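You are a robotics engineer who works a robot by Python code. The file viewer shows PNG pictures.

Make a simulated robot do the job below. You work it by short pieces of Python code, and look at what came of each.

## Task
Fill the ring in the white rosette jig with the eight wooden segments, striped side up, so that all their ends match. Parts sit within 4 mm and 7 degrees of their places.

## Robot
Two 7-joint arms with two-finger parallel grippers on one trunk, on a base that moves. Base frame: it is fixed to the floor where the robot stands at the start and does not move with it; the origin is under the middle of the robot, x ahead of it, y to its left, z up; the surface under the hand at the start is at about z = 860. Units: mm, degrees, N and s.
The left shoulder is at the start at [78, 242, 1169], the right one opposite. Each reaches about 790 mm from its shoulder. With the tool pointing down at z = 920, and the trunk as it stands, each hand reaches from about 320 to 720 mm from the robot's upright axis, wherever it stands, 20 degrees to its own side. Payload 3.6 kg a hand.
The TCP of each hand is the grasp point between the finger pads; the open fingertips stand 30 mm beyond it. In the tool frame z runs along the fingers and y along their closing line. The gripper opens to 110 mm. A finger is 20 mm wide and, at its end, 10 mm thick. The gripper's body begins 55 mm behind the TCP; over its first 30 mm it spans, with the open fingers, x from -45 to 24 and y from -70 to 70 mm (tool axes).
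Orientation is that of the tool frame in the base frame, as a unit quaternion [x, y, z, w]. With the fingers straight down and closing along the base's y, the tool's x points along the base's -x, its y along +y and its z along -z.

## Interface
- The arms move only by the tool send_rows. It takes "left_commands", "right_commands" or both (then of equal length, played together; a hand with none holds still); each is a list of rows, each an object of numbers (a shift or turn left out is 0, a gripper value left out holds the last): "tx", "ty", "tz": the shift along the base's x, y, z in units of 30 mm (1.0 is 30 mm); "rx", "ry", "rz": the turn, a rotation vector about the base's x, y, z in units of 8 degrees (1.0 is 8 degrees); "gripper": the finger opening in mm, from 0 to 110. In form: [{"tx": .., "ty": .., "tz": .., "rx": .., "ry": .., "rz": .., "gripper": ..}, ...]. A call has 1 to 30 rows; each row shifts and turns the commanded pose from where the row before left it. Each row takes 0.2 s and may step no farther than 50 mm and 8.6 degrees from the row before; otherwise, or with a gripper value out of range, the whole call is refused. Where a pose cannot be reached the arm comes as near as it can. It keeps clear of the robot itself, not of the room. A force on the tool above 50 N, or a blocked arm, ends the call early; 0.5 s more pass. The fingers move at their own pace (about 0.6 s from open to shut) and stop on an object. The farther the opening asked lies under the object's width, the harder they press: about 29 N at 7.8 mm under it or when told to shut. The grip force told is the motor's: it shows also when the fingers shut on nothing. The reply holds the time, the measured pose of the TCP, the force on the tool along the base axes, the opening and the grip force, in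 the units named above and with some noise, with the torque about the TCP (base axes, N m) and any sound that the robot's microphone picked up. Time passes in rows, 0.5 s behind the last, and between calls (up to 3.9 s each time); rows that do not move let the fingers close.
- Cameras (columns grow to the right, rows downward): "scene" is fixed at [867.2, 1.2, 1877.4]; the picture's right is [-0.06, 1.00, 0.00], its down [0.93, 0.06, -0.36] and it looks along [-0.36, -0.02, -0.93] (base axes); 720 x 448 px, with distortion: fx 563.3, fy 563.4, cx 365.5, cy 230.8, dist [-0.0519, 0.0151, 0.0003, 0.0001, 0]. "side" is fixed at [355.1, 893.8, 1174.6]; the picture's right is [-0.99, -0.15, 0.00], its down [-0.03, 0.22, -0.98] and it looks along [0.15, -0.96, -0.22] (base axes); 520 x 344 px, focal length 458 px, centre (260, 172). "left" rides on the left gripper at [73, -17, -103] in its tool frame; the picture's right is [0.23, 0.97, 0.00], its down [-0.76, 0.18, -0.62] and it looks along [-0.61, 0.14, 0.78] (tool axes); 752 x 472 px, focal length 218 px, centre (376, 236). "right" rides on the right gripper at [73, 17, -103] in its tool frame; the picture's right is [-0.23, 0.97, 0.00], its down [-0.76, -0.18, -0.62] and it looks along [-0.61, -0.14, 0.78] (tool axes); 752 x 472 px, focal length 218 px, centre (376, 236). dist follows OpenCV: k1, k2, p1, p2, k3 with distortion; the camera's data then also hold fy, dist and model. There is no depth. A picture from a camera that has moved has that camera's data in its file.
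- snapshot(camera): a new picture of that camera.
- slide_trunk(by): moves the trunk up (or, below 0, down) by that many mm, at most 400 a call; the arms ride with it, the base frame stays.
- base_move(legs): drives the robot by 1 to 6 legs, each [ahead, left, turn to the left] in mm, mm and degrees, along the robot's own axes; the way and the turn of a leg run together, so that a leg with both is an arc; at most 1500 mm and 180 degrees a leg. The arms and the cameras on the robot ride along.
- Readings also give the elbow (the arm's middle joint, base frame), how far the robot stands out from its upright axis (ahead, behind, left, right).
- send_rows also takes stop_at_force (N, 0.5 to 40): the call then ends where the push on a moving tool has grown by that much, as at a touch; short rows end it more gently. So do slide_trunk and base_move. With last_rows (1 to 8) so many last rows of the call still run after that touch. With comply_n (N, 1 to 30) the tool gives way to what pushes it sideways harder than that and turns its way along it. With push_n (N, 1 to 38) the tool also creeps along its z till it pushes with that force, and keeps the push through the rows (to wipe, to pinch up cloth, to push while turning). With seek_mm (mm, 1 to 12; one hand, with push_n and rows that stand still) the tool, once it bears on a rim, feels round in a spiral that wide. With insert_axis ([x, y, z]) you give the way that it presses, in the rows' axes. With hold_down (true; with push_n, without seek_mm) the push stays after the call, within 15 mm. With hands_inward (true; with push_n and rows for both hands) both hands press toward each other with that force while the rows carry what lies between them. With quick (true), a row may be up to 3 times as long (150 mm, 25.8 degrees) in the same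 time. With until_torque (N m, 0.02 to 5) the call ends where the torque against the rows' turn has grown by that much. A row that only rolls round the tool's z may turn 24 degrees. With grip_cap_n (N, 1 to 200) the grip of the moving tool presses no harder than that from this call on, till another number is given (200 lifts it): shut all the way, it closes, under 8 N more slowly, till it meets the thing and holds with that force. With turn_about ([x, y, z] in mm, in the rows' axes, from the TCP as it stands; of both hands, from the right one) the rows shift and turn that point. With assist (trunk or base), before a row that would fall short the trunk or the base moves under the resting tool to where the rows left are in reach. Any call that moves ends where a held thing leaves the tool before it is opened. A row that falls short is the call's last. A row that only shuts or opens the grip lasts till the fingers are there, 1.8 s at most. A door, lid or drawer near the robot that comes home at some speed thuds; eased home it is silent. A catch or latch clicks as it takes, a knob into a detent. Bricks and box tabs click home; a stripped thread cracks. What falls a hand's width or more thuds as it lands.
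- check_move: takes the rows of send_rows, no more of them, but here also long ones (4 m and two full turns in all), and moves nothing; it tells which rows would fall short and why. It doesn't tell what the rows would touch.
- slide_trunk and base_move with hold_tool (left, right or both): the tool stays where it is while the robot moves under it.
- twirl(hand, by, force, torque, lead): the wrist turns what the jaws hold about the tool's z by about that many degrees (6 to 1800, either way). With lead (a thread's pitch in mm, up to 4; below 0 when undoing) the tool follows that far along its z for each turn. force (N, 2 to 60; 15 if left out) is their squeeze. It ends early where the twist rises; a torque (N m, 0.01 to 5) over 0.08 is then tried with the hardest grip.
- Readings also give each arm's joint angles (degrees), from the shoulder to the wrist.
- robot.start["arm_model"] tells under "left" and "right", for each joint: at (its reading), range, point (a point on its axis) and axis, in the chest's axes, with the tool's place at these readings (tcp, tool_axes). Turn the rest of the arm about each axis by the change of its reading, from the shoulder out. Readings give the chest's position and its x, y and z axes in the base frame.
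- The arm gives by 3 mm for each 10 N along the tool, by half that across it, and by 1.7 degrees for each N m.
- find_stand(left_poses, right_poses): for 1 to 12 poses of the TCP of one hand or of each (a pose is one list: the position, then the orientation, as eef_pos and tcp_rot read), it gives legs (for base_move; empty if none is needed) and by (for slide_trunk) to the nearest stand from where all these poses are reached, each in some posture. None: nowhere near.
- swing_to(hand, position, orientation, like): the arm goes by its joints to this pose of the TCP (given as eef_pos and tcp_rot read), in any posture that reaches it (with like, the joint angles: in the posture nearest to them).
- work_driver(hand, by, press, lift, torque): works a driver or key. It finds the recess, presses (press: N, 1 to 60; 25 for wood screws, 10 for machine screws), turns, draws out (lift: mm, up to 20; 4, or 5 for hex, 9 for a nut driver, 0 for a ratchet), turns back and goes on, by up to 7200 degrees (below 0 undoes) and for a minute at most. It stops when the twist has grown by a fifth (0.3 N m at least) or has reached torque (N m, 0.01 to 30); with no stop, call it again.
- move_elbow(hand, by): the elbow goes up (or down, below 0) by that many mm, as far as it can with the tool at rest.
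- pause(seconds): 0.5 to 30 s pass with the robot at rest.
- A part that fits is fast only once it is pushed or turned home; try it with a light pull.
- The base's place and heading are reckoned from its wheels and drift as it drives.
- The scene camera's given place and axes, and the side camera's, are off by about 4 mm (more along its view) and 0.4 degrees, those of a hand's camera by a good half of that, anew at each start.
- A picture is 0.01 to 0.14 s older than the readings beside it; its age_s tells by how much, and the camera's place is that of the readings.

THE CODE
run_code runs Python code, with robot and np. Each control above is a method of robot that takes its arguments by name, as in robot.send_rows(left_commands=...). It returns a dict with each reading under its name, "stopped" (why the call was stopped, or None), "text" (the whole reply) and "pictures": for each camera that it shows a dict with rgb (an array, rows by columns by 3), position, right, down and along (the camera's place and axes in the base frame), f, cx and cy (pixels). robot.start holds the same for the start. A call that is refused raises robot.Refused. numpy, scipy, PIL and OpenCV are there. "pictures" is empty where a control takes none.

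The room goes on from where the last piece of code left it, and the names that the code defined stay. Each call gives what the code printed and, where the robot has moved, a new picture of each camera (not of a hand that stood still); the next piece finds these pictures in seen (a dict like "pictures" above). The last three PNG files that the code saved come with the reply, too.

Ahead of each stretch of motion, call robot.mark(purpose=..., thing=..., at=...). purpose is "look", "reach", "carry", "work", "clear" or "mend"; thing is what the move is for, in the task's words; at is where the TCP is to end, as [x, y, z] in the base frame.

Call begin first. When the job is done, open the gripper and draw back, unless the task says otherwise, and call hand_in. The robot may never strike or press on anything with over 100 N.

Request:
begin()

```text
The code runs in /workdir/runs/start0.
time_s: 0.0
left_eef_pos: [501.9, 237.0, 1204.8]
left_tcp_rot: [-0.001, 1.0, 0.0, 0.0]
left_ft_force: [-0.1, -0.1, 0.3]
left_torque: [0.01, 0.01, -0.02]
left_finger_gap: 109.8
left_gripper_force: 0.1
left_joint angles: [134.1, 39.8, -100.2, 85.4, 163.8, -131.6, 94.7]
left_elbow: [292.8, 417.9, 1314.1]
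right_eef_pos: [355.3, -209.1, 1206.4]
right_tcp_rot: [0.0, 1.0, 0.0, 0.0]
right_ft_force: [0.4, 0.0, 0.0]
right_torque: [-0.04, 0.01, 0.02]
right_finger_gap: 109.8
right_gripper_force: 0.0
right_joint angles: [131.8, 50.2, -81.6, 118.0, -107.0, 138.1, -157.4]
right_elbow: [261.9, -461.9, 1291.6]
trunk travel left (down, up): [-285.0, 478.0]
robot x, y, heading: [1.8, 1.3, 0.0]
stands out: [555.0, 270.0, 491.0, 529.0]
chest position: [59.8, 0.1, 1171.7]
chest axes: [[0.9868, 0.0, -0.1618], [0.0, 1.0, 0.0], [0.1618, 0.0, 0.9868]]
at 0 s; pictures: scene, right, left, side
```

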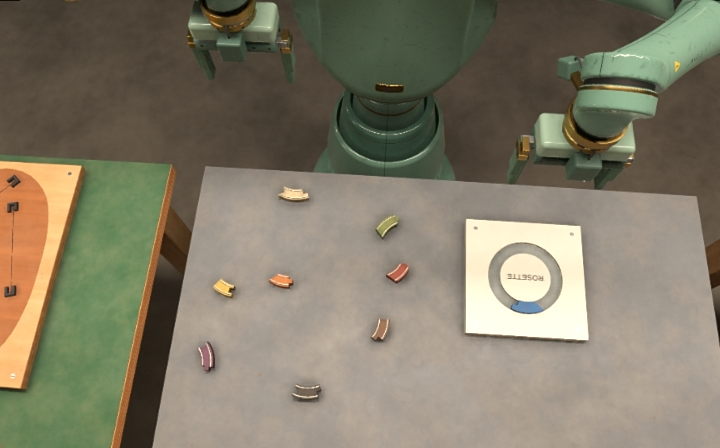

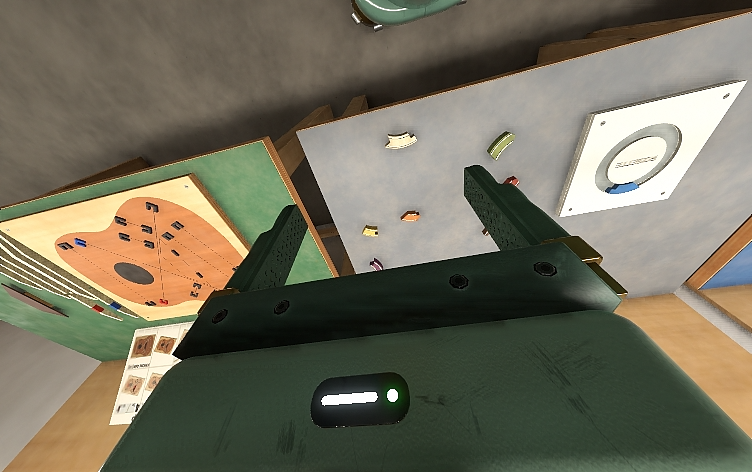

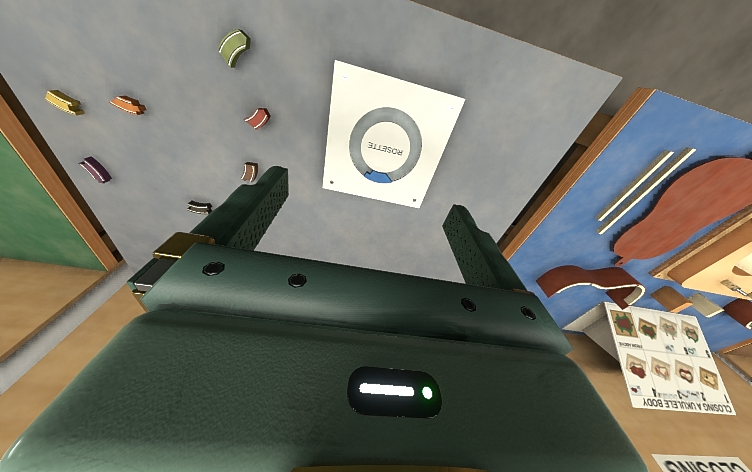

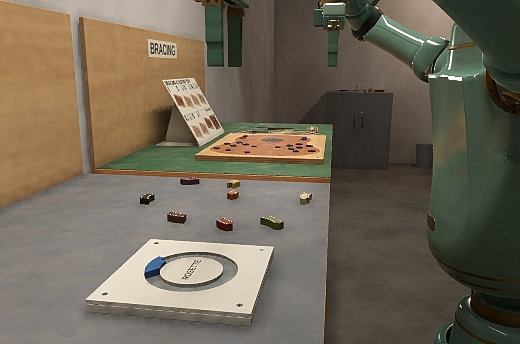

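```python
import cv2, numpy as np
from PIL import Image
S=robot.start
print(S.keys())
for k,p in S['pictures'].items():
    print(k,{a:(b if a!='rgb' else b.shape) for a,b in p.items()})
print(S['arm_model'])
def crop(rgb,x0,y0,x1,y1,s,name,interp=cv2.INTER_CUBIC):
    c=cv2.resize(rgb[y0:y1,x0:x1],None,fx=s,fy=s,interpolation=interp)
    Image.fromarray(c).save(name)
    return c
P=S['pictures']
crop(P['scene']['rgb'],180,170,440,420,4,'a.png')
crop(P['scene']['rgb'],450,205,610,355,6,'b.png')
crop(P['left']['rgb'],30,10,480,230,3,'c.png')
```

```text
dict_keys(['stopped', 'text', 'time_s', 'left_eef_pos', 'left_tcp_rot', 'left_ft_force', 'left_torque', 'left_finger_gap', 'left_gripper_force', 'left_joint angles', 'left_elbow', 'right_eef_pos', 'right_tcp_rot', 'right_ft_force', 'right_torque', 'right_finger_gap', 'right_gripper_force', 'right_joint angles', 'right_elbow', 'trunk travel left (down, up)', 'robot x, y, heading', 'stands out', 'chest position', 'chest axes', 'pictures', 'arm_model'])
scene {'position': array([8.6720e+02, 1.2000e+00, 1.8774e+03]), 'right': array([-0.0619,  0.9981,  0.    ]), 'down': array([ 0.9302,  0.0577, -0.3625]), 'along': array([-0.3618, -0.0225, -0.932 ]), 'f': 563.3, 'cx': 365.5, 'cy': 230.8, 'fy': 563.4, 'dist': array([-0.0519,  0.0151,  0.0003,  0.0001,  0.    ]), 'model': 'radial', 'age_s': 0.096, 'rgb': (448, 720, 3)}
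right {'position': array([ 283.4, -192. , 1307.6]), 'right': array([2.272e-01, 9.738e-01, 3.000e-04]), 'down': array([ 0.7616, -0.1779,  0.6231]), 'along': array([ 0.6069, -0.1413, -0.7822]), 'f': 218.5, 'cx': 376.0, 'cy': 236.0, 'age_s': 0.095, 'rgb': (472, 752, 3)}
left {'position': array([ 429.6,  219.4, 1307.2]), 'right': array([-0.2282,  0.9736,  0.0018]), 'down': array([0.7619, 0.1773, 0.6229]), 'along': array([ 0.6062,  0.1435, -0.7823]), 'f': 218.5, 'cx': 376.0, 'cy': 236.0, 'age_s': 0.104, 'rgb': (472, 752, 3)}
side {'position': array([ 355.1,  893.8, 1174.6]), 'right': array([-0.9886, -0.1504,  0.    ]), 'down': array([-0.0328,  0.2155, -0.9759]), 'along': array([ 0.1468, -0.9648, -0.218 ]), 'f': 457.9, 'cx': 260.0, 'cy': 172.0, 'age_s': 0.084, 'rgb': (344, 520, 3)}
{'left': {'at': [134.05, 39.77, -100.21, 85.44, 163.77, -131.62, 94.66], 'range': [[-66.0, 170.0], [-23.0, 147.0], [-147.0, 147.0], [2.0, 144.0], [-164.0, 164.0], [-164.0, 164.0], [-172.0, 172.0]], 'point': [[19.3, 173.7, 0.2], [19.3, 241.7, 0.2], [71.0, 301.6, 50.2], [208.4, 419.3, 176.1], [280.0, 374.8, 223.4], [401.0, 237.1, 292.3], [409.9, 237.1, 238.1]], 'axis': [[0.0, -1.0, 0.0], [-0.6957, 0.0, 0.7183], [-0.5521, -0.6398, -0.5347], [0.6032, 0.1362, -0.7859], [-0.6177, 0.7031, -0.3522], [-0.9326, 0.0696, 0.3542], [-0.1615, 0.0, 0.9869]], 'slides': [False, False, False, False, False, False, False], 'tcp': [431.7, 237.1, 104.8], 'tool_axes': [[-0.9869, -0.0009, -0.1615], [-0.0009, 1.0, -0.0001], [0.1615, 0.0, -0.9869]]}, 'right': {'at': [131.76, 50.2, -81.56, 118.02, -107.01, 138.11, -157.35], 'range': [[-66.0, 170.0], [-23.0, 147.0], [-147.0, 147.0], [2.0, 144.0], [-164.0, 164.0], [-164.0, 164.0], [-172.0, 172.0]], 'point': [[19.3, -173.7, 0.2], [19.3, -241.7, 0.2], [64.0, -313.6, 40.1], [181.9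, -462.9, 151.2], [218.1, -389.3, 202.3], [255.2, -209.1, 269.6], [264.1, -209.1, 215.3]], 'axis': [[0.0, -1.0, 0.0], [0.6665, 0.0, -0.7455], [0.4772, -0.7683, 0.4266], [-0.7433, -0.0939, 0.6623], [0.1897, 0.9198, 0.3434], [-0.248, 0.7993, -0.5474], [0.1619, 0.0001, -0.9868]], 'slides': [False, False, False, False, False, False, False], 'tcp': [286.0, -209.1, 82.1], 'tool_axes': [[-0.9868, 0.0001, -0.1619], [0.0001, 1.0, 0.0001], [0.1619, 0.0001, -0.9868]]}}
at 0 s; pictures: a.png, b.png, c.png
```

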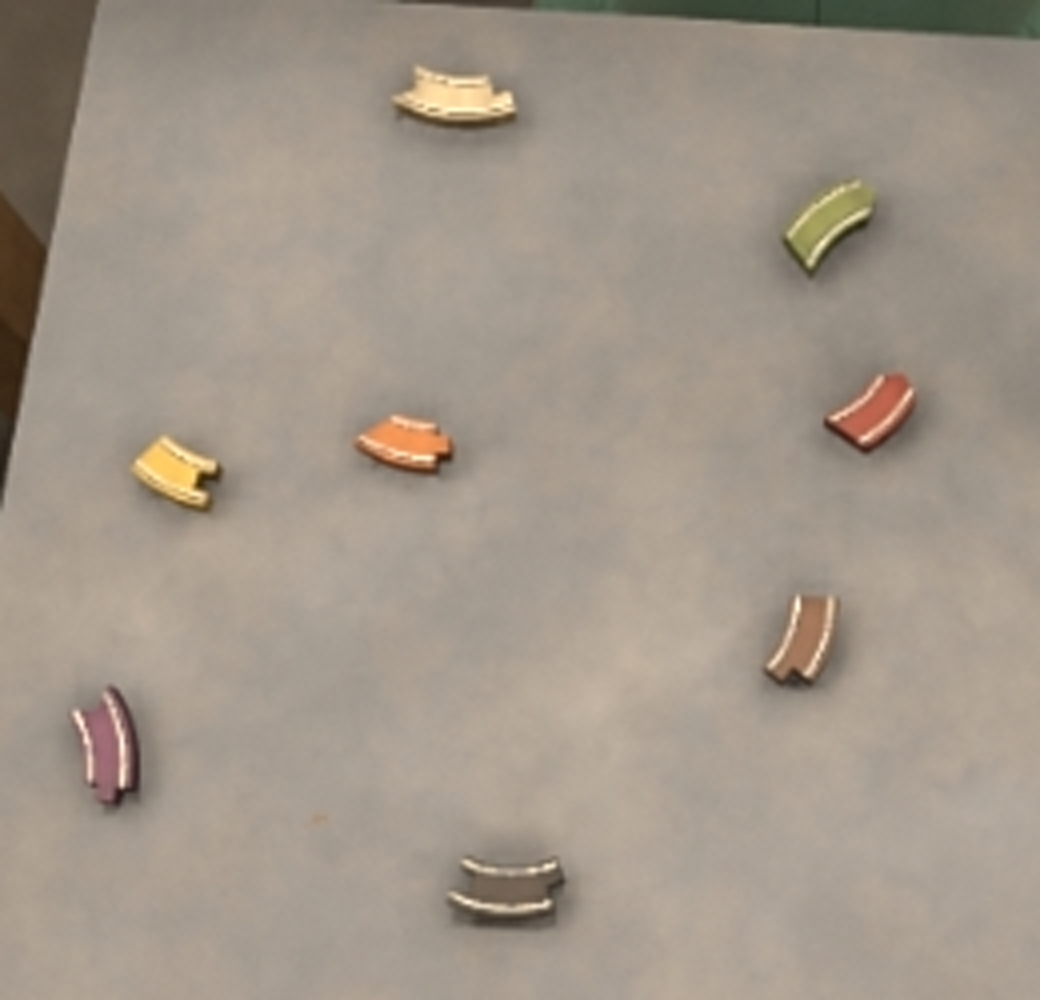

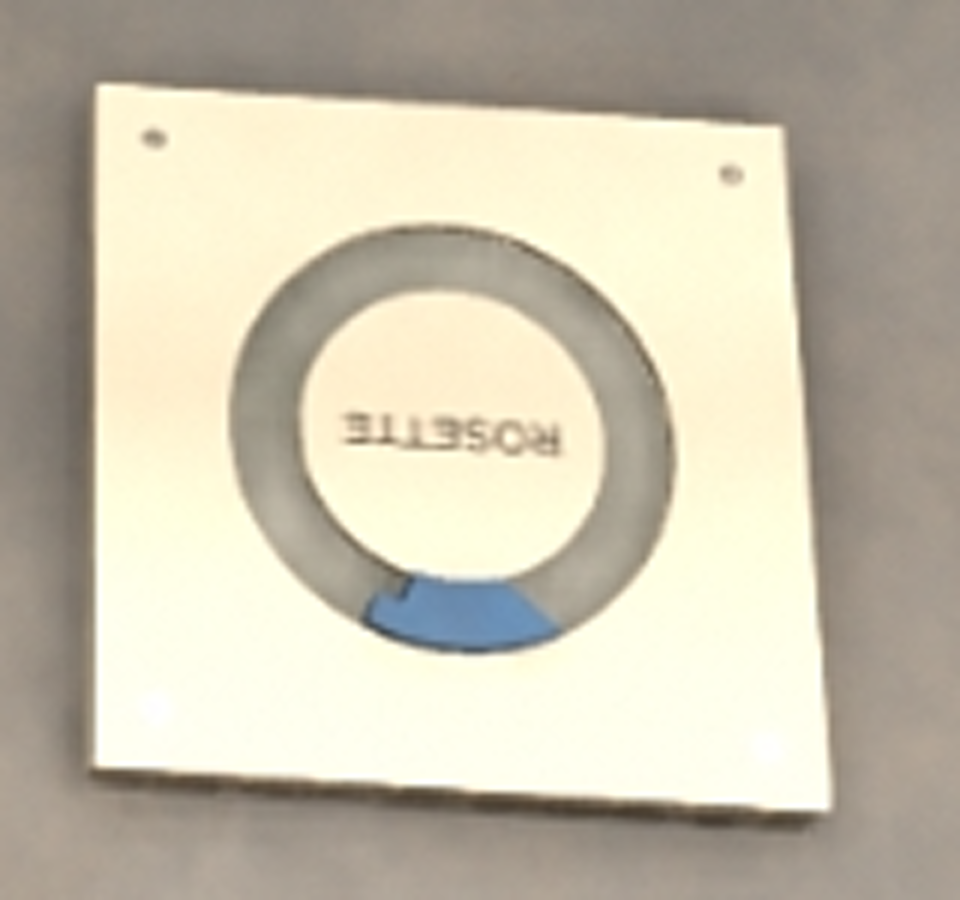

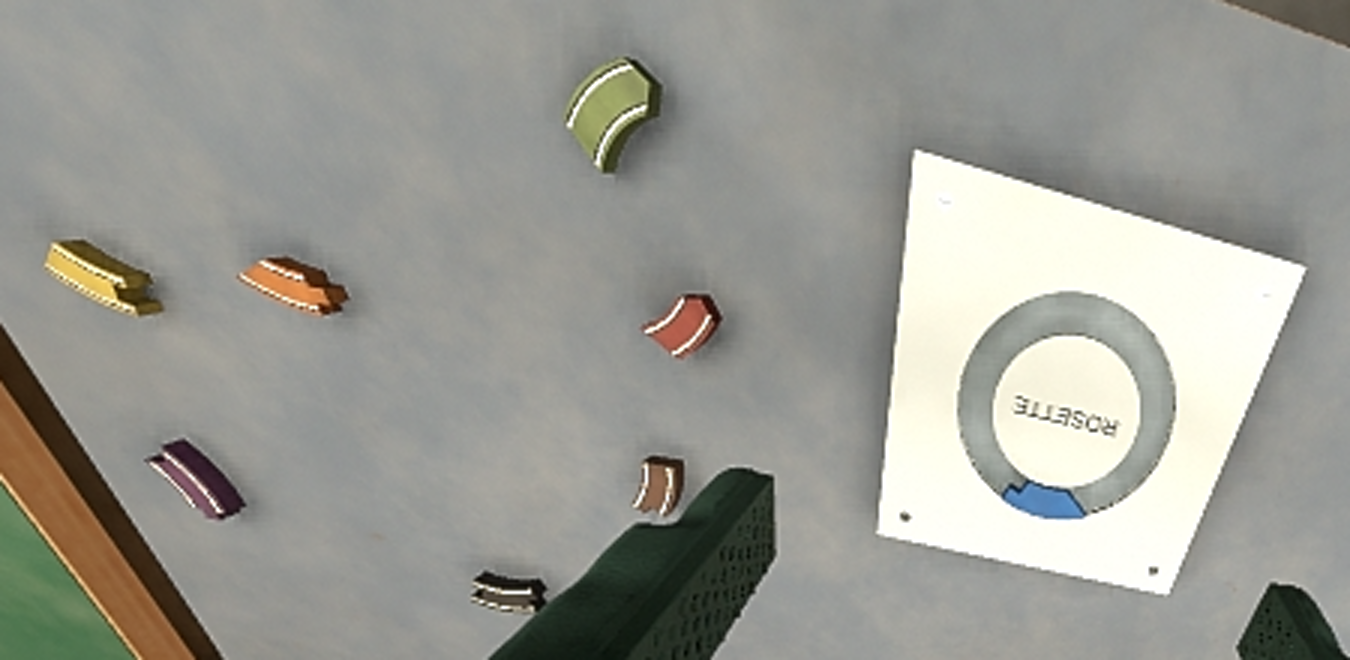

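```python
def snap(cam,n=1):
    acc=None
    for i in range(n):
        r=robot.snapshot(camera=cam)
        p=r['pictures'][cam]
        acc=p['rgb'].astype(np.float32) if acc is None else acc+p['rgb']
    p=dict(p); p['rgb']=np.clip(acc/n+0.5,0,255).astype(np.uint8); p['rgbf']=acc/n
    p['read']={k:v for k,v in r.items() if k not in('pictures',)}
    return p
def proj(p,X):
    X=np.asarray(X,float); d=X-p['position']
    z=d@p['along']; x=d@p['right']/z; y=d@p['down']/z
    if 'dist' in p:
        k1,k2,p1,p2,k3=p['dist']; r2=x*x+y*y; k=1+k1*r2+k2*r2*r2+k3*r2**3
        x,y=x*k+2*p1*x*y+p2*(r2+2*x*x), y*k+p1*(r2+2*y*y)+2*p2*x*y
    return np.stack([p['f']*x+p['cx'],p.get('fy',p['f'])*y+p['cy']],-1)
def ray(p,uv):
    uv=np.asarray(uv,float)
    x=(uv[...,0]-p['cx'])/p['f']; y=(uv[...,1]-p['cy'])/p.get('fy',p['f'])
    if 'dist' in p:
        k1,k2,p1,p2,k3=p['dist']; x0,y0=x,y
        for i in range(10):
            r2=x*x+y*y; k=1+k1*r2+k2*r2*r2+k3*r2**3
            x,y=(x0-2*p1*x*y-p2*(r2+2*x*x))/k,(y0-p1*(r2+2*y*y)-2*p2*x*y)/k
    return x[...,None]*p['right']+y[...,None]*p['down']+p['along']
def hit(p,uv,z):
    d=ray(p,uv); t=(z-p['position'][2])/d[...,2]
    return p['position']+d*t[...,None]
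def tri(obs):
    A=np.zeros((3,3));b=np.zeros(3)
    for p,uv in obs:
        d=ray(p,uv);d/=np.linalg.norm(d);M=np.eye(3)-np.outer(d,d);A+=M;b+=M@p['position']
    X=np.linalg.solve(A,b)
    return X,[np.round(proj(p,X)-uv,2) for p,uv in obs]
def ortho(p,cx,cy,z,half,s,key='rgb'):
    # top view, picture right = +y, picture down = +x (like the scene camera, not mirrored)
    n=int(2*half*s); g=(np.arange(n)+0.5)/s-half
    X=np.stack([cx+g[:,None]+0*g[None,:],cy+g[None,:]+0*g[:,None],np.full((n,n),float(z))],-1)
    uv=proj(p,X).astype(np.float32)
    return cv2.remap(p[key],uv[...,0],uv[...,1],cv2.INTER_CUBIC)
A0={c:snap(c,8) for c in ['scene','side','left','right']}
print(A0['left']['read']['text'])
crop(A0['side']['rgb'],70,160,340,340,4,'a.png')
crop(A0['right']['rgb'],340,70,752,290,3,'b.png')
crop(A0['scene']['rgb'],180,170,440,420,4,'c.png',cv2.INTER_LANCZOS4)
```

```text
taken
at 0 s; pictures: a.png, b.png, c.png
```

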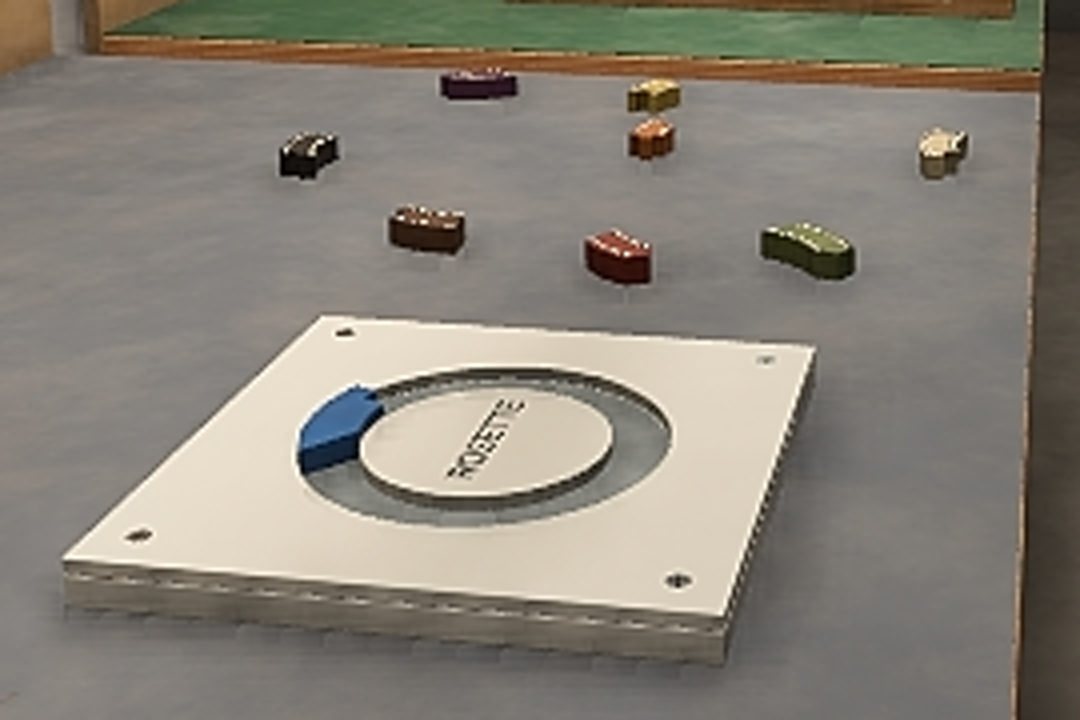

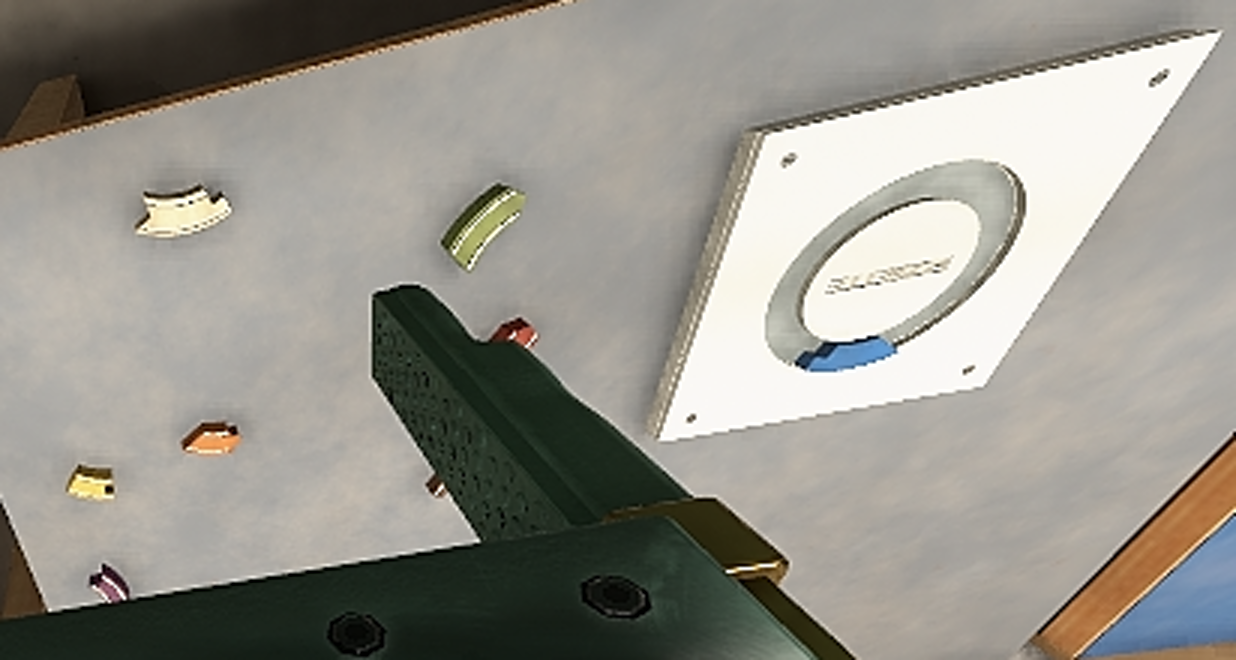

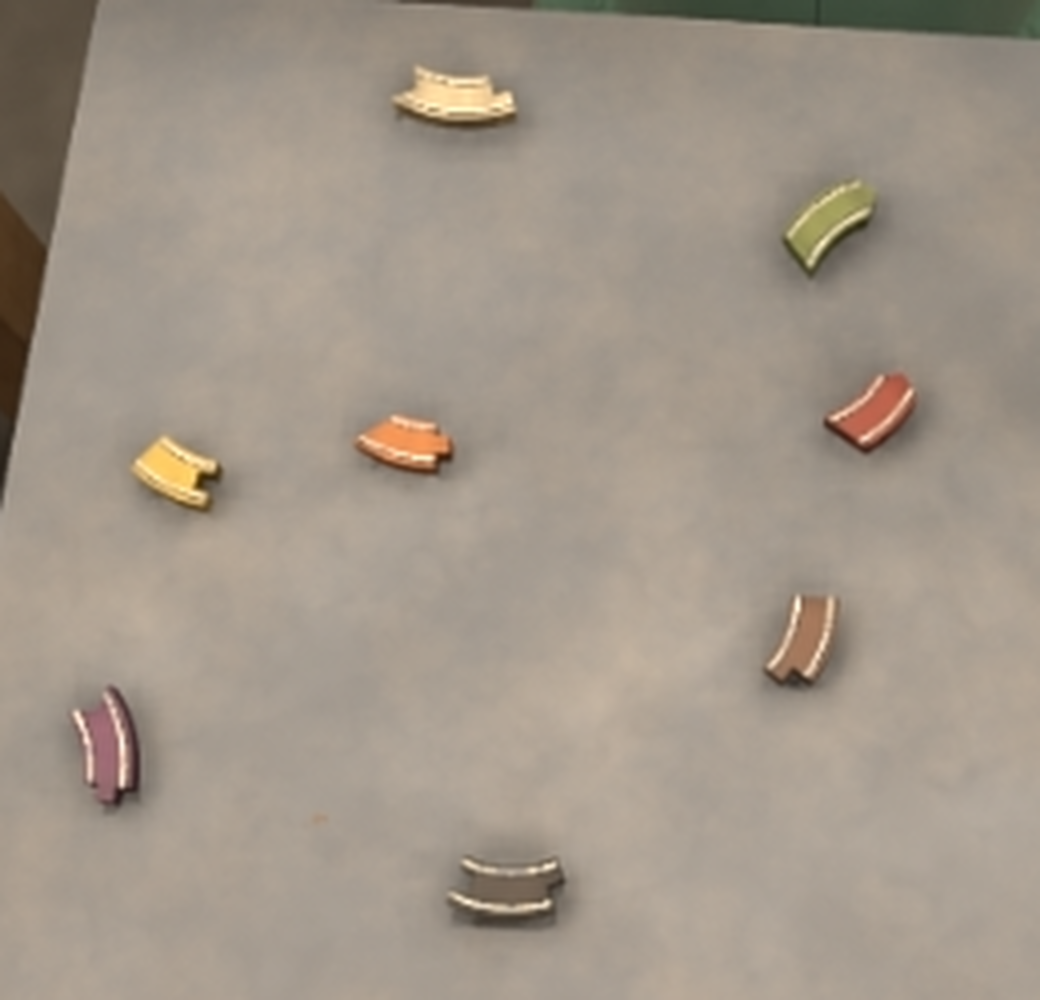

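```python
def cp(o,s,pts): return np.array(o)+(np.array(pts,float)+0.5)/s-0.5
J={'scene':cp((450,205),6,[(97,85),(784,128),(832,808),(92,765),(154,138),(731,174)]),
'left':cp((30,10),3,[(916,150),(1306,268),(1169,594),(878,532),(945,200),(1266,294)]),
'right':cp((340,70),3,[(759,133),(1222,30),(986,386),(659,441),(788,160),(1159,77)]),
'side':cp((70,160),4,[(816,348),(724,616),(63,559),(321,316),(766,358),(678,580)])}
for i in range(6):
    print(tri([(A0[c],J[c][i]) for c in J]))
    print('   LR',tri([(A0[c],J[c][i]) for c in ['left','right']]))
seg_px={'cream':(455,98),'green':(828,222),'red':(873,412),'orange':(405,443),'yellow':(175,472),'brown':(806,637),'purple':(106,745),'black':(505,887)}
pos0={k:hit(A0['scene'],cp((180,170),4,v),872) for k,v in seg_px.items()}
print(pos0)
tiles=[]
for cam in ['scene','left','right']:
    row=[]
    for k,v in pos0.items():
        t=ortho(A0[cam],v[0],v[1],872,40,3).copy()
        cv2.putText(t,k,(2,12),0,0.5,(0,0,0),1); row.append(t)
    tiles.append(row)
Image.fromarray(np.vstack([np.hstack(r[:4]) for r in tiles])).save('a.png')
Image.fromarray(np.vstack([np.hstack(r[4:]) for r in tiles])).save('b.png')
```

```text
(array([441.34638704, 162.34963507, 878.04256736]), [array([-2.93, -0.72]), array([2.48, 1.04]), array([1.28, 1.58]), array([0.85, 0.79])])
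   LR (array([439.63161231, 158.99733595, 877.78267278]), [array([ 0.45, -1.01]), array([-0.6 ,  0.97])])
(array([442.95379203, 383.1161016 , 877.14352653]), [array([-3.16, -0.29]), array([3.37, 1.23]), array([-1.22,  1.88]), array([1.31, 0.74])])
   LR (array([440.57961158, 375.7964679 , 881.78855349]), [array([ 0.96, -1.2 ]), array([-1.74,  1.59])])
(array([662.05924798, 382.52291241, 878.29024759]), [array([-2.55, -0.14]), array([2.56, 1.61]), array([-1.24,  0.99]), array([2.56, 0.91])])
   LR (array([653.64456761, 372.4152568 , 886.7770473 ]), [array([ 0.26, -0.42]), array([-0.33,  0.5 ])])
(array([660.6265456 , 162.04055889, 879.49784729]), [array([-2.19, -0.92]), array([2.45, 1.89]), array([-0.32,  1.28]), array([2.28, 0.93])])
   LR (array([653.75233638, 157.69999033, 884.41656352]), [array([ 0.22, -0.41]), array([-0.14,  0.42])])
(array([459.43655239, 180.64491145, 880.52085752]), [array([-2.63, -0.75]), array([2.75, 1.99]), array([0.33, 1.38]), array([1.33, 0.37])])
   LR (array([456.80324526, 176.67361829, 883.0291908 ]), [array([ 0.32, -0.65]), array([-0.44,  0.66])])
(array([460.37886388, 365.3600773 , 878.1942554 ]), [array([-2.68, -0.25]), array([2.55, 1.44]), array([-0.65,  1.65]), array([1.78, 0.83])])
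   LR (array([457.78706596, 359.52972783, 881.63765319]), [array([ 0.63, -0.82]), array([-1.11,  1.06])])
{'cream': array([ 408.43510757, -169.47537358,  872.        ]), 'green': array([462.70817427,  16.74365292, 872.        ]), 'red': array([556.560487 ,  42.2704211, 872.       ]), 'orange': array([ 585.04806156, -173.6032235 ,  872.        ]), 'yellow': array([ 605.68395752, -278.45830422,  872.        ]), 'brown': array([663.775373  ,  16.63933963, 872.        ]), 'purple': array([ 731.86042431, -290.45301952,  872.        ]), 'black': array([ 780.89538074, -107.63417769,  872.        ])}
at 0 s; pictures: a.png, b.png
```

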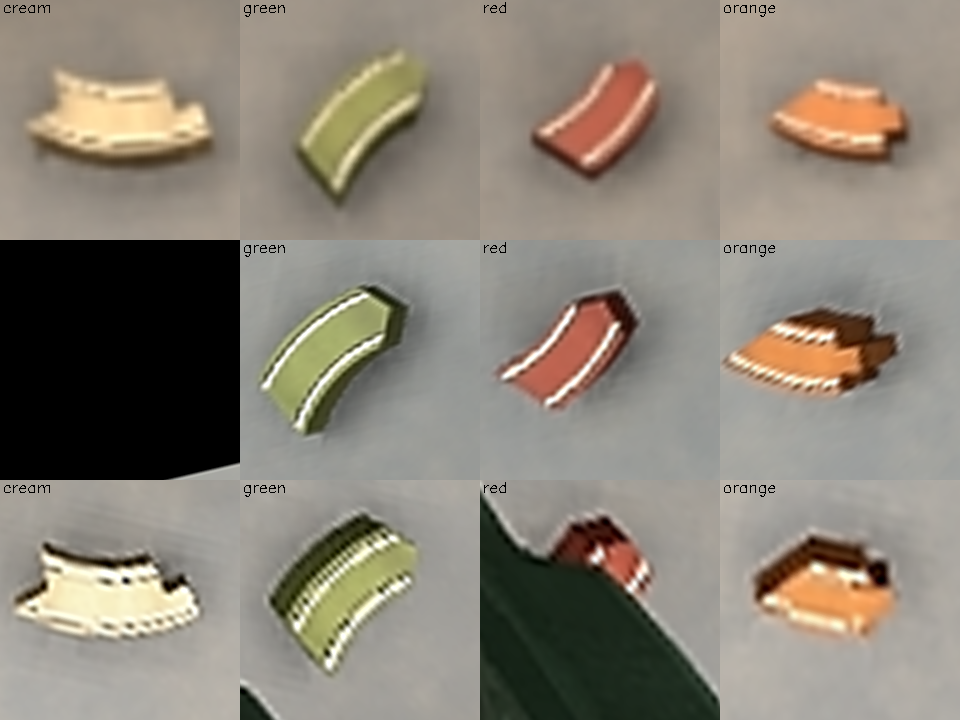

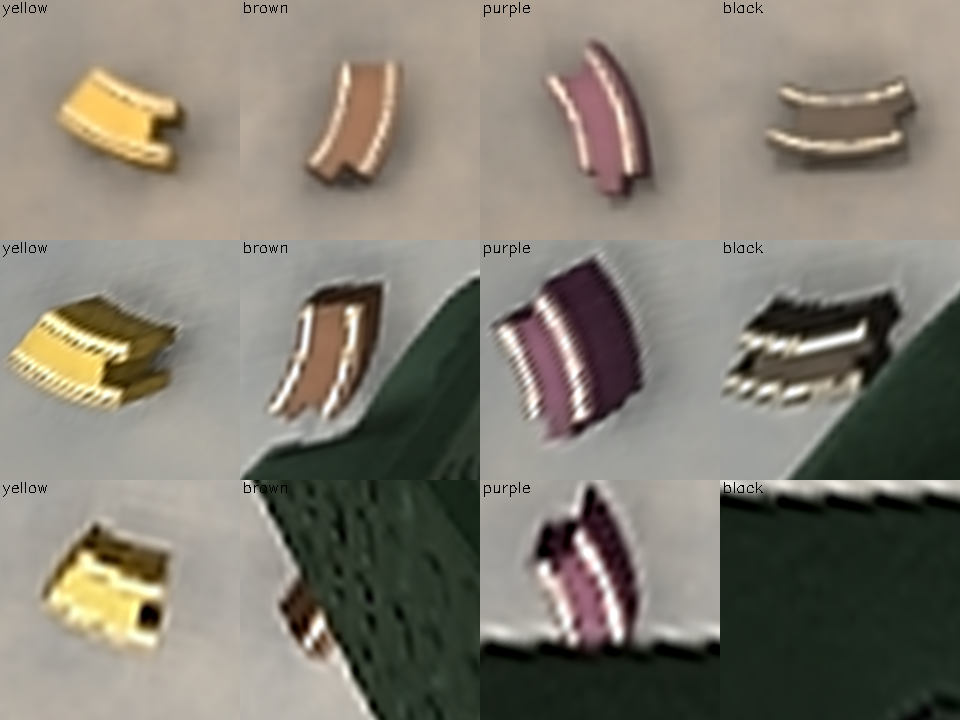

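```python
from scipy.spatial.transform import Rotation as Rot
from scipy.optimize import least_squares
R0=Rot.from_quat([0,1,0,0])
def Rpsi(psi): return Rot.from_euler('z',psi,degrees=True)*R0
def pose(p,psi): return [float(v) for v in p]+[float(v) for v in Rpsi(psi).as_quat()]
order=['red','cream','brown','yellow','purple','green','orange','black']
phi0=dict(red=50,cream=-7,brown=73,yellow=-24,purple=105,green=-135,orange=-10,black=0)
tgt0=dict(red=42,cream=85,brown=126,yellow=162,purple=200,green=243,orange=282,black=318)
C0=np.array([550,271.])
w=lambda a:(a+90)%180-90
picks=[pose([pos0[k][0],pos0[k][1],897],w(phi0[k]-90)) for k in order]
places=[pose([C0[0]+57*np.cos(np.radians(tgt0[k])),C0[1]+57*np.sin(np.radians(tgt0[k])),910],w(tgt0[k]-90)) for k in order]
for h in ['left','right']:
    r=robot.find_stand(**{h+'_poses':picks+places[:4]}); print(h,r['text'])
r=robot.find_stand(right_poses=picks); print('right picks',r['text'])
r=robot.find_stand(right_poses=places); print('right places',r['text'])
print('table corners',hit(A0['scene'],[[205,167],[696,197]],860))
print('base front', hit(A0['right'],[[380,28],[420,18],[460,5],[352,10]],100))
crop(A0['right']['rgb'],150,0,752,260,2,'a.png')
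crop(A0['scene']['rgb'],140,0,560,260,3,'b.png')
crop(A0['side']['rgb'],300,100,520,344,4,'c.png')
```

```text
left legs: [[225.0, 0.0, 0.0], [0.0, 0.0, -90.0]]
by: 200.0
right legs: [[150.0, 150.0, 0.0], [0.0, 0.0, 30.0]]
by: 100.0
right picks legs: [[225.0, 0.0, 0.0], [0.0, 0.0, 30.0]]
by: 200.0
right places legs: [[150.0, 225.0, 0.0]]
by: 0.0
table corners [[ 353.25645671 -358.44412611  860.        ]
 [ 357.76336398  637.96310978  860.        ]]
base front [[ 183.35540226 -151.71770708  100.        ]
 [ 191.17902151    7.82232337  100.        ]
 [ 190.43057751  160.97264349  100.        ]
 [ 109.20962153 -246.3870034   100.        ]]
at 0 s; pictures: scene, side, a.png, b.png, c.png
```

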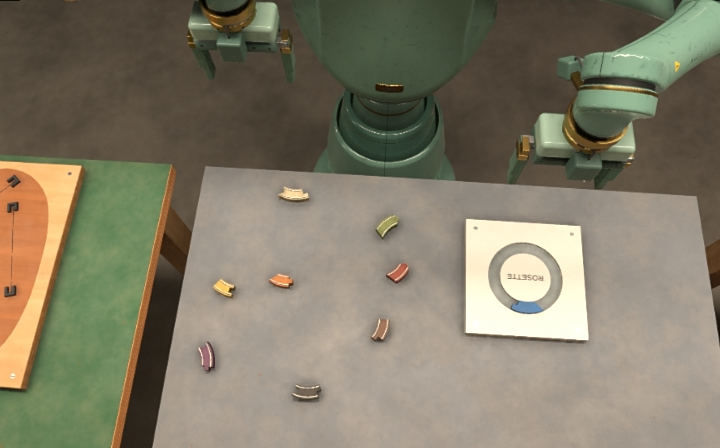

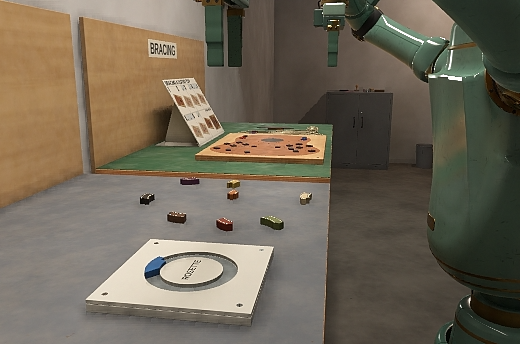

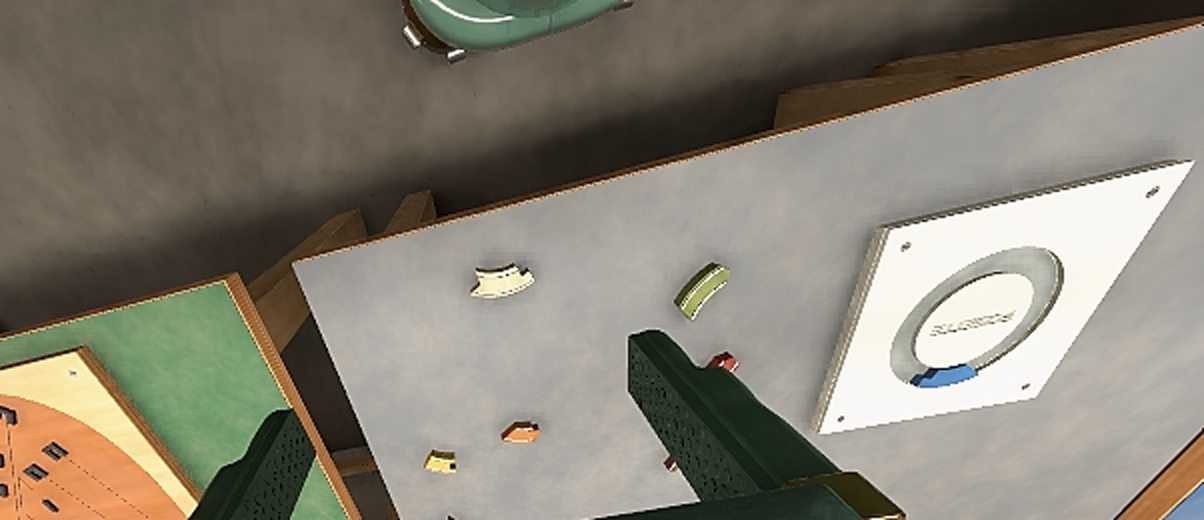

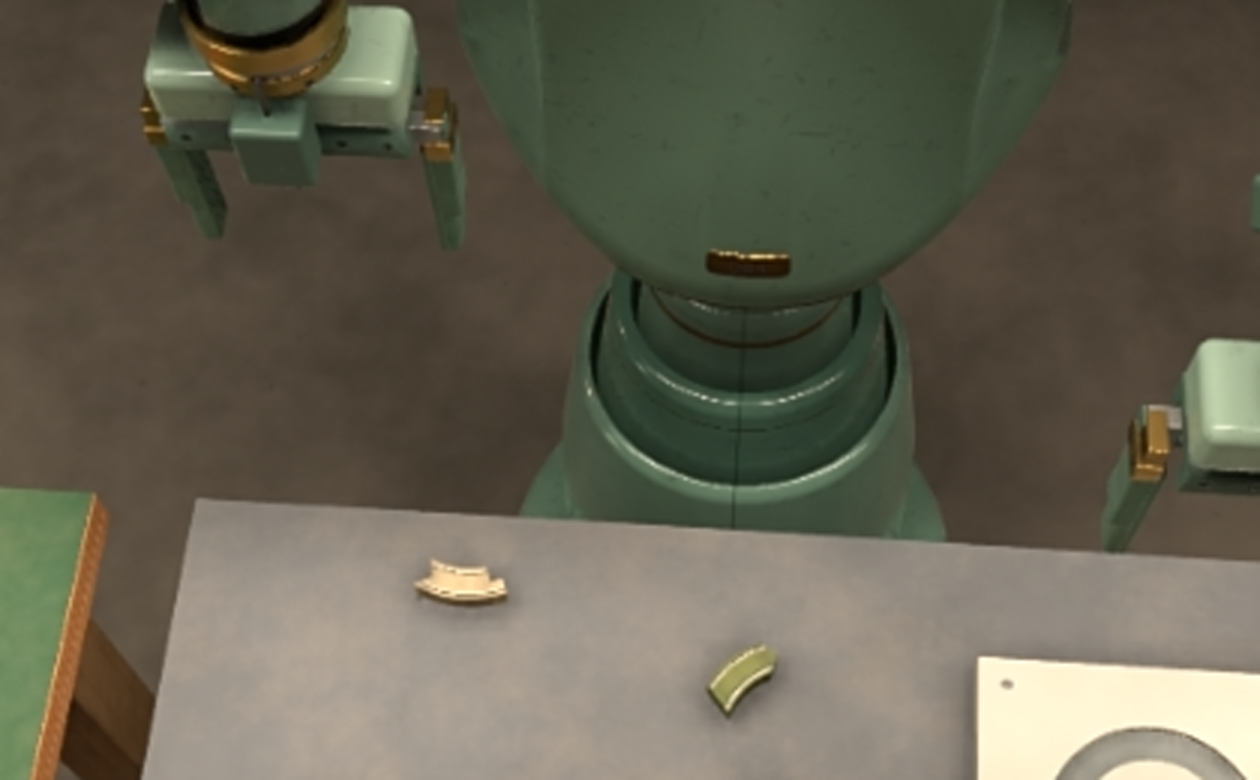

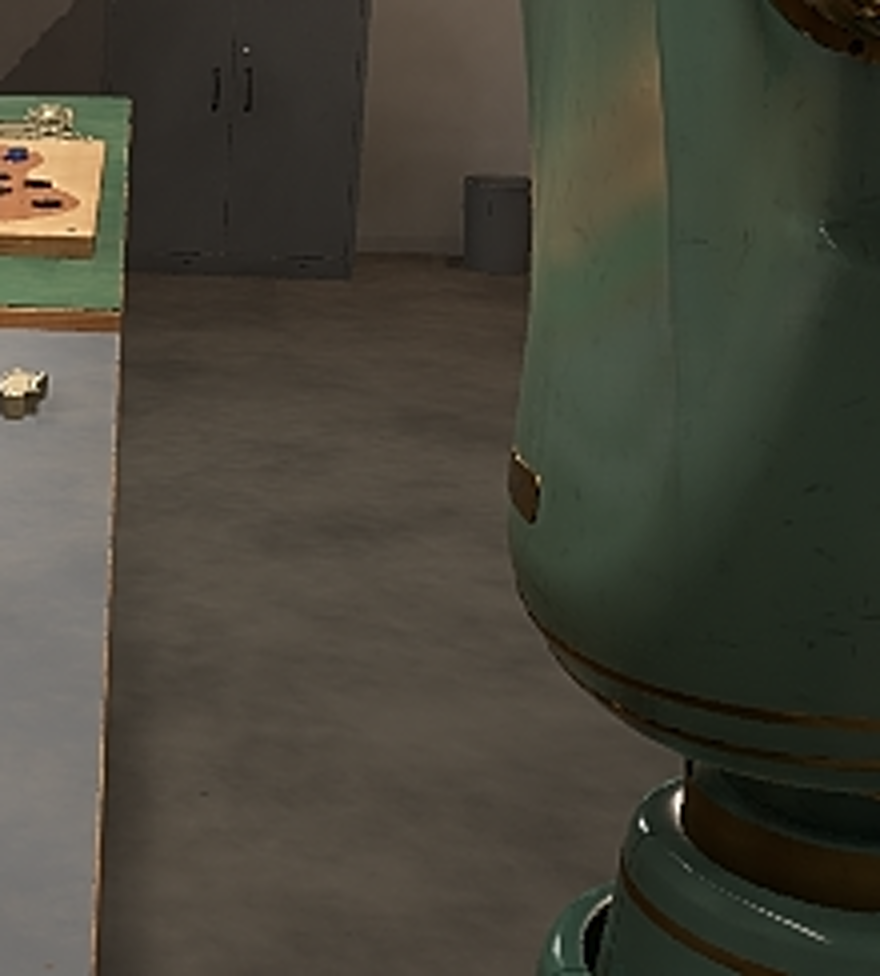

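```python
AM=S['arm_model']
def fk(h,q,full=False):
    m=AM[h]; R=np.eye(3); t=np.zeros(3); pts=[];axs=[]
    for i in range(7):
        a=np.array(m['axis'][i]);a=a/np.linalg.norm(a); p=np.array(m['point'][i])
        pts.append(R@p+t);axs.append(R@a)
        th=np.radians(q[i]-m['at'][i]); K=np.array([[0,-a[2],a[1]],[a[2],0,-a[0]],[-a[1],a[0],0]])
        Ri=np.eye(3)+np.sin(th)*K+(1-np.cos(th))*K@K
        t=t+R@(p-Ri@p); R=R@Ri
    P=R@np.array(m['tcp'])+t; T=R@np.array(m['tool_axes']).T
    return (P,T,np.array(pts),np.array(axs)) if full else (P,T)
CH=np.array(S['chest position']); CA=np.array(S['chest axes']).T
P_,T_=fk('right',S['right_joint angles']); print(CH+CA@P_,np.round(CA@T_,3))
def ik(h,P,T,q0,it=60,center=0.15):
    lim=np.array(AM[h]['range']); mid=lim.mean(1); hw=(lim[:,1]-lim[:,0])/2
    q=np.array(q0,float)
    for k in range(it):
        p,R,pts,axs=fk(h,q,True)
        e=np.r_[(P-p)/300,Rot.from_matrix(T@R.T).as_rotvec()]
        Jm=np.vstack([np.cross(axs,p-pts).T/300,axs.T])
        Ji=Jm.T@np.linalg.inv(Jm@Jm.T+1e-4*np.eye(6))
        u=(q-mid)/hw; g=-center*u**7*(k<it-5)
        dq=Ji@e+(np.eye(7)-Ji@Jm)@g
        dq=dq/max(1,np.abs(dq).max()/0.3)
        q=np.clip(q+np.degrees(dq),lim[:,0],lim[:,1])
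    p,R=fk(h,q)
    return q,np.linalg.norm(P-p),np.degrees(Rot.from_matrix(T@R.T).magnitude())
def tochest(st,p,psi):
    bx,by,th,dz=st; Rz=Rot.from_euler('z',-th,degrees=True).as_matrix()
    pl=Rz@(np.array(p)-[bx,by,dz])
    return CA.T@(pl-CH),CA.T@Rpsi(psi-th).as_matrix()
np.set_printoptions(suppress=True,precision=2,linewidth=160)
st=(100,190,15,0)
for nm,p in [(k,[pos0[k][0],pos0[k][1],897]) for k in order]+[('jig',[550,330,910])]:
    q=np.array(S['right_joint angles']); 
    P0,T0=fk('right',q)
    P1,T1=tochest(st,p,15)
    for s in np.linspace(0,1,8): q,e1,e2=ik('right',P0+(P1-P0)*s,T1,q,20)
    print(nm,np.round(q),round(e1,1),round(e2,1),'elbow',CH+CA@fk('right',q,True)[2][3])
```

```text
[ 355.37210991 -209.03915532 1206.52644484] [[-1. -0.  0.]
 [-0.  1.  0.]
 [-0.  0. -1.]]
red [ 104.   60. -112.  124. -124.   88. -141.] 0.0 0.0 elbow [ 259.58 -497.53 1172.43]
cream [  46.  119.  -76.  144. -122.   59. -161.] 5.1 0.7 elbow [   9.39 -527.96 1275.26]
brown [ 107.   54. -115.   99. -113.   84. -161.] 0.0 0.0 elbow [ 282.46 -479.38 1182.27]
yellow [  72.   93.  -80.   93. -115.   87. -172.] 0.0 33.4 elbow [  90.85 -554.69 1168.54]
purple [ 107.   65. -126.   51.  -92.   83. -172.] 0.1 50.7 elbow [ 234.18 -513.68 1173.64]
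green [  99.   70. -111.  144. -136.   93. -132.] 0.4 0.1 elbow [ 210.77 -525.58 1157.35]
orange [  96.   90. -102.  112. -122.   90. -172.] 0.0 12.7 elbow [ 105.29 -553.71 1161.05]
black [ 106.   48. -122.   57.  -94.   83. -172.] 0.0 27.2 elbow [ 305.81 -457.44 1177.97]
jig [ 103.    6. -108.   87. -110.   87. -126.] 0.0 0.0 elbow [ 391.87 -247.47 1181.76]
at 0 s; pictures: none, as the robot has not moved
```

```python
def tolocal(st,p,psi):
    bx,by,th,dz=st; Rz=Rot.from_euler('z',-th,degrees=True).as_matrix()
    return Rz@(np.array(p,float)-[bx,by,dz])+[1.8,1.3,0],psi-th
def chk(st,seq):
    p=np.array(S['right_eef_pos']);ps=0;rows=[]
    for P1,psi in seq:
        P1,psi=tolocal(st,P1,psi); d=(P1-p)/30
        rows.append(dict(tx=d[0],ty=d[1],tz=d[2],rz=(psi-ps)/8)); p=P1;ps=psi
    try: return robot.check_move(right_commands=rows)['text']
    except robot.Refused as e: return 'REF '+str(e)
def pl(k,z): return [C0[0]+57*np.cos(np.radians(tgt0[k])),C0[1]+57*np.sin(np.radians(tgt0[k])),z]
def pk(k,z): return [pos0[k][0],pos0[k][1],z]
opts=[('red',-40,-48),('cream',-97,-5),('brown',-17,36),('brown',-197,-144),('yellow',-114,72),('yellow',-294,-108),('yellow',-114,-288),('purple',-165,-70),('green',-45,-27),('orange',-100,-168),('black',-90,-132)]
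st=(120,156,25,130)
for k,a,b in opts:
    print(k,a,b,chk(st,[(pk('red',950),-40),(pk(k,950),a),(pk(k,895),a),(pk(k,950),a),(pl(k,950),b),(pl(k,908),b)]))
    q=np.array([104,60,-112,124,-124,88,-141.])
    for p,psi in [(pk(k,895),a),(pl(k,908),b)]:
        q[6]=np.clip(-140-psi,-170,170)
        q,e1,e2=ik('right',*tochest(st,p,psi),q,80); print('     ',np.round(q),round(e1,1),round(e2,1))
```

```text
red -40 -48 every row is in reach
      [  75.   64. -106.  121. -143.   76.  -70.] 0.0 0.0
      [  86.   15. -109.   81. -122.   78.  -59.] 0.0 0.0
cream -97 -5 right hand would fall short: row 2, 4, 5, 6 (row 2: joint 4 at its end (1 is at the shoulder); short by 99.0 mm and 21.0 degrees; another posture of the arm reaches the last pose; with assist the robot looks for a place from which the rows are in reach)
      [  55.  104. -119.  136. -164.   45.  -10.] 0.0 0.0
      [  86.   11. -110.   84. -123.   78.  -95.] 0.0 0.0
brown -17 36 every row is in reach
      [  79.   63. -104.  100. -127.   72. -115.] 0.0 0.0
      [  89.   11. -116.   92. -123.   75. -125.] 0.0 0.0
brown -197 -144 every row is in reach
      [  77.   63. -102.  100. -127.   72.   65.] 0.0 0.0
      [  87.   12. -113.   92. -126.   78.   53.] 0.0 0.0
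yellow -114 72 every row is in reach
      [  56.   97.  -96.   94. -100.   47.  -58.] 0.0 0.0
      [  96.   11. -125.  101. -119.   65. -150.] 0.0 0.0
yellow -294 -108 every row is in reach
      [  57.   97.  -97.   94. -100.   47.  122.] 0.0 0.0
      [  87.   16. -114.  101. -130.   78.   23.] 0.0 0.0
yellow -114 -288 right hand would fall short: row 6 (row 6: joint 5, 7 at its end (1 is at the shoulder); short by 22.0 mm and 1.0 degrees; another posture of the arm reaches the last pose; with assist the robot looks for a place from which the rows are in reach)
      [  56.   97.  -96.   94. -100.   47.  -58.] 0.0 0.0
      [  59.   19.  -80.  101. -164.  113.  172.] 4.7 2.2
purple -165 -70 every row is in reach
      [ 64.  77. -93.  58. -93.  65. -31.] 0.0 0.0
      [  87.   22. -115.  108. -133.   78.  -14.] 0.0 0.0
green -45 -27 right hand would fall short: row 2, 4 (row 2: joint 4 at its end (1 is at the shoulder); short by 5.0 mm and 0.0 degrees; another posture of the arm reaches the last pose; with assist the robot looks for a place from which the rows are in reach)
      [  64.   69. -107.  137. -162.   81.  -53.] 0.0 0.0
      [  86.   29. -114.  109. -134.   78.  -63.] 0.0 0.0
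orange -100 -168 every row is in reach
      [  56.   93.  -93.  111. -122.   54.  -45.] 0.0 0.0
      [  86.   32. -111.  104. -132.   78.   70.] 0.0 0.0
black -90 -132 every row is in reach
      [  75.   62.  -96.   65. -108.   71.  -81.] 0.0 0.0
      [  86.   29. -110.   96. -127.   77.   28.] 0.0 0.0
at 0 s; pictures: scene, side
```

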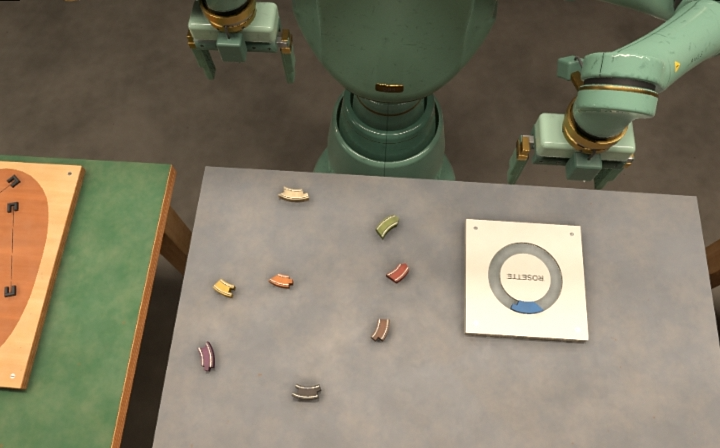

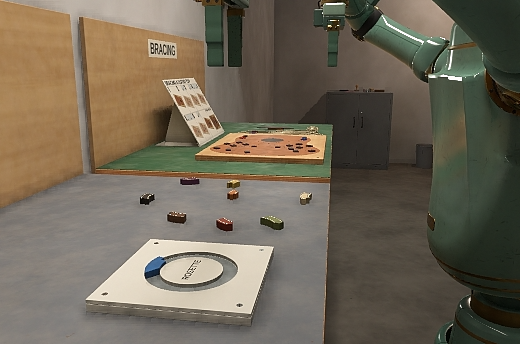

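```python
import time
opts=[('red',-40,-48),('cream',-97,-5),('brown',-17,36),('yellow',-114,72),('purple',-165,-70),('green',-45,-27),('orange',-100,-168),('black',-90,-132)]
def stand(sx,sy,th,dz):
    c,s=np.cos(np.radians(th)),np.sin(np.radians(th))
    return (round(sx-(78*c+242*s)),round(sy-(78*s-242*c)),th,dz)
t0=time.time()
for a_ in [(245,-10,15,100),(245,-20,20,130),(230,-20,15,60),(225,-20,15,0),(255,10,20,100)]:
    st=stand(*a_); print(a_,st)
    for k,a,b in opts:
        if k in('red','brown','orange'): continue
        t=chk(st,[(pk('red',950),-40),(pk(k,935),a),(pk(k,895),a),(pk(k,940),a),(pl(k,940),b),(pl(k,908),b)])
        q=np.array([80,60,-105,110,-124,78,-141.]);o=[]
        for p,psi in [(pk(k,895),a),(pl(k,908),b)]:
            q[6]=np.clip(-140-psi,-170,170)
            q,e1,e2=ik('right',*tochest(st,p,psi),q,50); o.append(np.round(q))
        print('  ',k,t[:110],*o)
print(time.time()-t0)
```

```text
(245, -10, 15, 100) (107, 204, 15, 100)
   cream every row is in reach [  53.  105. -100.  133. -140.   52.  -39.] [  87.    8. -106.   83. -124.   84. -106.]
   yellow every row is in reach [  70.   87.  -94.   84. -106.   66.  -72.] [ 101.    7. -125.  102. -113.   65. -159.]
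   purple every row is in reach [ 76.  58. -94.  34. -98.  79. -49.] [  90.   20. -112.  108. -131.   82.  -25.]
   green every row is in reach [  74.   68. -107.  135. -151.   83.  -69.] [  89.   27. -110.  108. -132.   83.  -75.]
   black every row is in reach [  82.   46.  -98.   46. -107.   79.  -97.] [  90.   24. -109.   93. -124.   81.   17.]
(245, -20, 20, 130) (89, 181, 20, 130)
   cream every row is in reach [  49.  101. -102.  130. -146.   46.  -26.] [  84.    9. -106.   77. -124.   81. -106.]
   yellow every row is in reach [  63.   87.  -95.   82. -100.   58.  -69.] [  97.   10. -126.   96. -115.   64. -159.]
   purple every row is in reach [ 70.  58. -93.  28. -92.  75. -50.] [  86.   22. -113.  103. -132.   79.  -25.]
   green every row is in reach [  69.   68. -106.  130. -152.   78.  -64.] [  85.   29. -110.  103. -133.   80.  -75.]
   black every row is in reach [  77.   47.  -96.   41. -104.   76.  -98.] [  86.   26. -109.   88. -124.   78.   17.]
(230, -20, 15, 60) (92, 194, 15, 60)
   cream right hand would fall short: row 5 (row 5: joint 4 at its end (1 is at the shoulder); short by 491.0 mm and 87 [  60.  108.  -96.  137. -134.   61.  -47.] [  92.    7. -104.   82. -121.   88. -110.]
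   yellow every row is in reach [  76.   88.  -93.   86. -110.   75.  -74.] [ 106.    8. -122.  101. -108.   68. -164.]
   purple every row is in reach [  82.   59.  -96.   37. -103.   84.  -49.] [  94.   20. -109.  108. -126.   85.  -29.]
   green every row is in reach [  82.   68. -106.  137. -144.   88.  -72.] [  93.   26. -107.  108. -127.   87.  -79.]
   black every row is in reach [  87.   45.  -99.   46. -109.   85.  -99.] [  94.   23. -107.   92. -120.   85.   13.]
(225, -20, 15, 0) (87, 194, 15, 0)
   cream right hand would fall short: row 4, 5 (row 4: joint 4 at its end (1 is at the shoulder); short by 12.0 mm and  [  70.  116.  -91.  142. -126.   74.  -59.] [  98.    8. -101.   85. -118.   94. -112.]
   yellow every row is in reach [  85.   91.  -91.   89. -116.   89.  -79.] [ 113.   10. -118.  104. -103.   73. -169.]
   purple every row is in reach [  92.   63.  -98.   42. -109.   93.  -49.] [ 101.   21. -105.  111. -121.   91.  -32.]
   green every row is in reach [  91.   71. -102.  142. -136.   96.  -77.] [ 100.   28. -104.  111. -122.   92.  -82.]
   black every row is in reach [  95.   48. -100.   50. -111.   92. -100.] [ 101.   25. -105.   95. -117.   91.   10.]
(255, 10, 20, 100) (99, 211, 20, 100)
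   cream every row is in reach [  52.  110. -105.  132. -138.   44.  -37.] [  88.   16. -106.   89. -126.   84. -103.]
   yellow every row is in reach [ 66.  92. -95.  82. -99.  61. -75.] [ 101.   15. -125.  107. -117.   66. -156.]
   purple every row is in reach [ 73.  64. -94.  32. -94.  78. -53.] [  89.   28. -112.  113. -134.   83.  -24.]
   green every row is in reach [  67.   77. -102.  137. -151.   80.  -69.] [  87.   35. -109.  113. -134.   84.  -75.]
   black every row is in reach [  80.   55.  -96.   50. -106.   78.  -97.] [  89.   33. -108.   98. -126.   81.   18.]
7.160937547683716
at 0 s; pictures: scene, side
```

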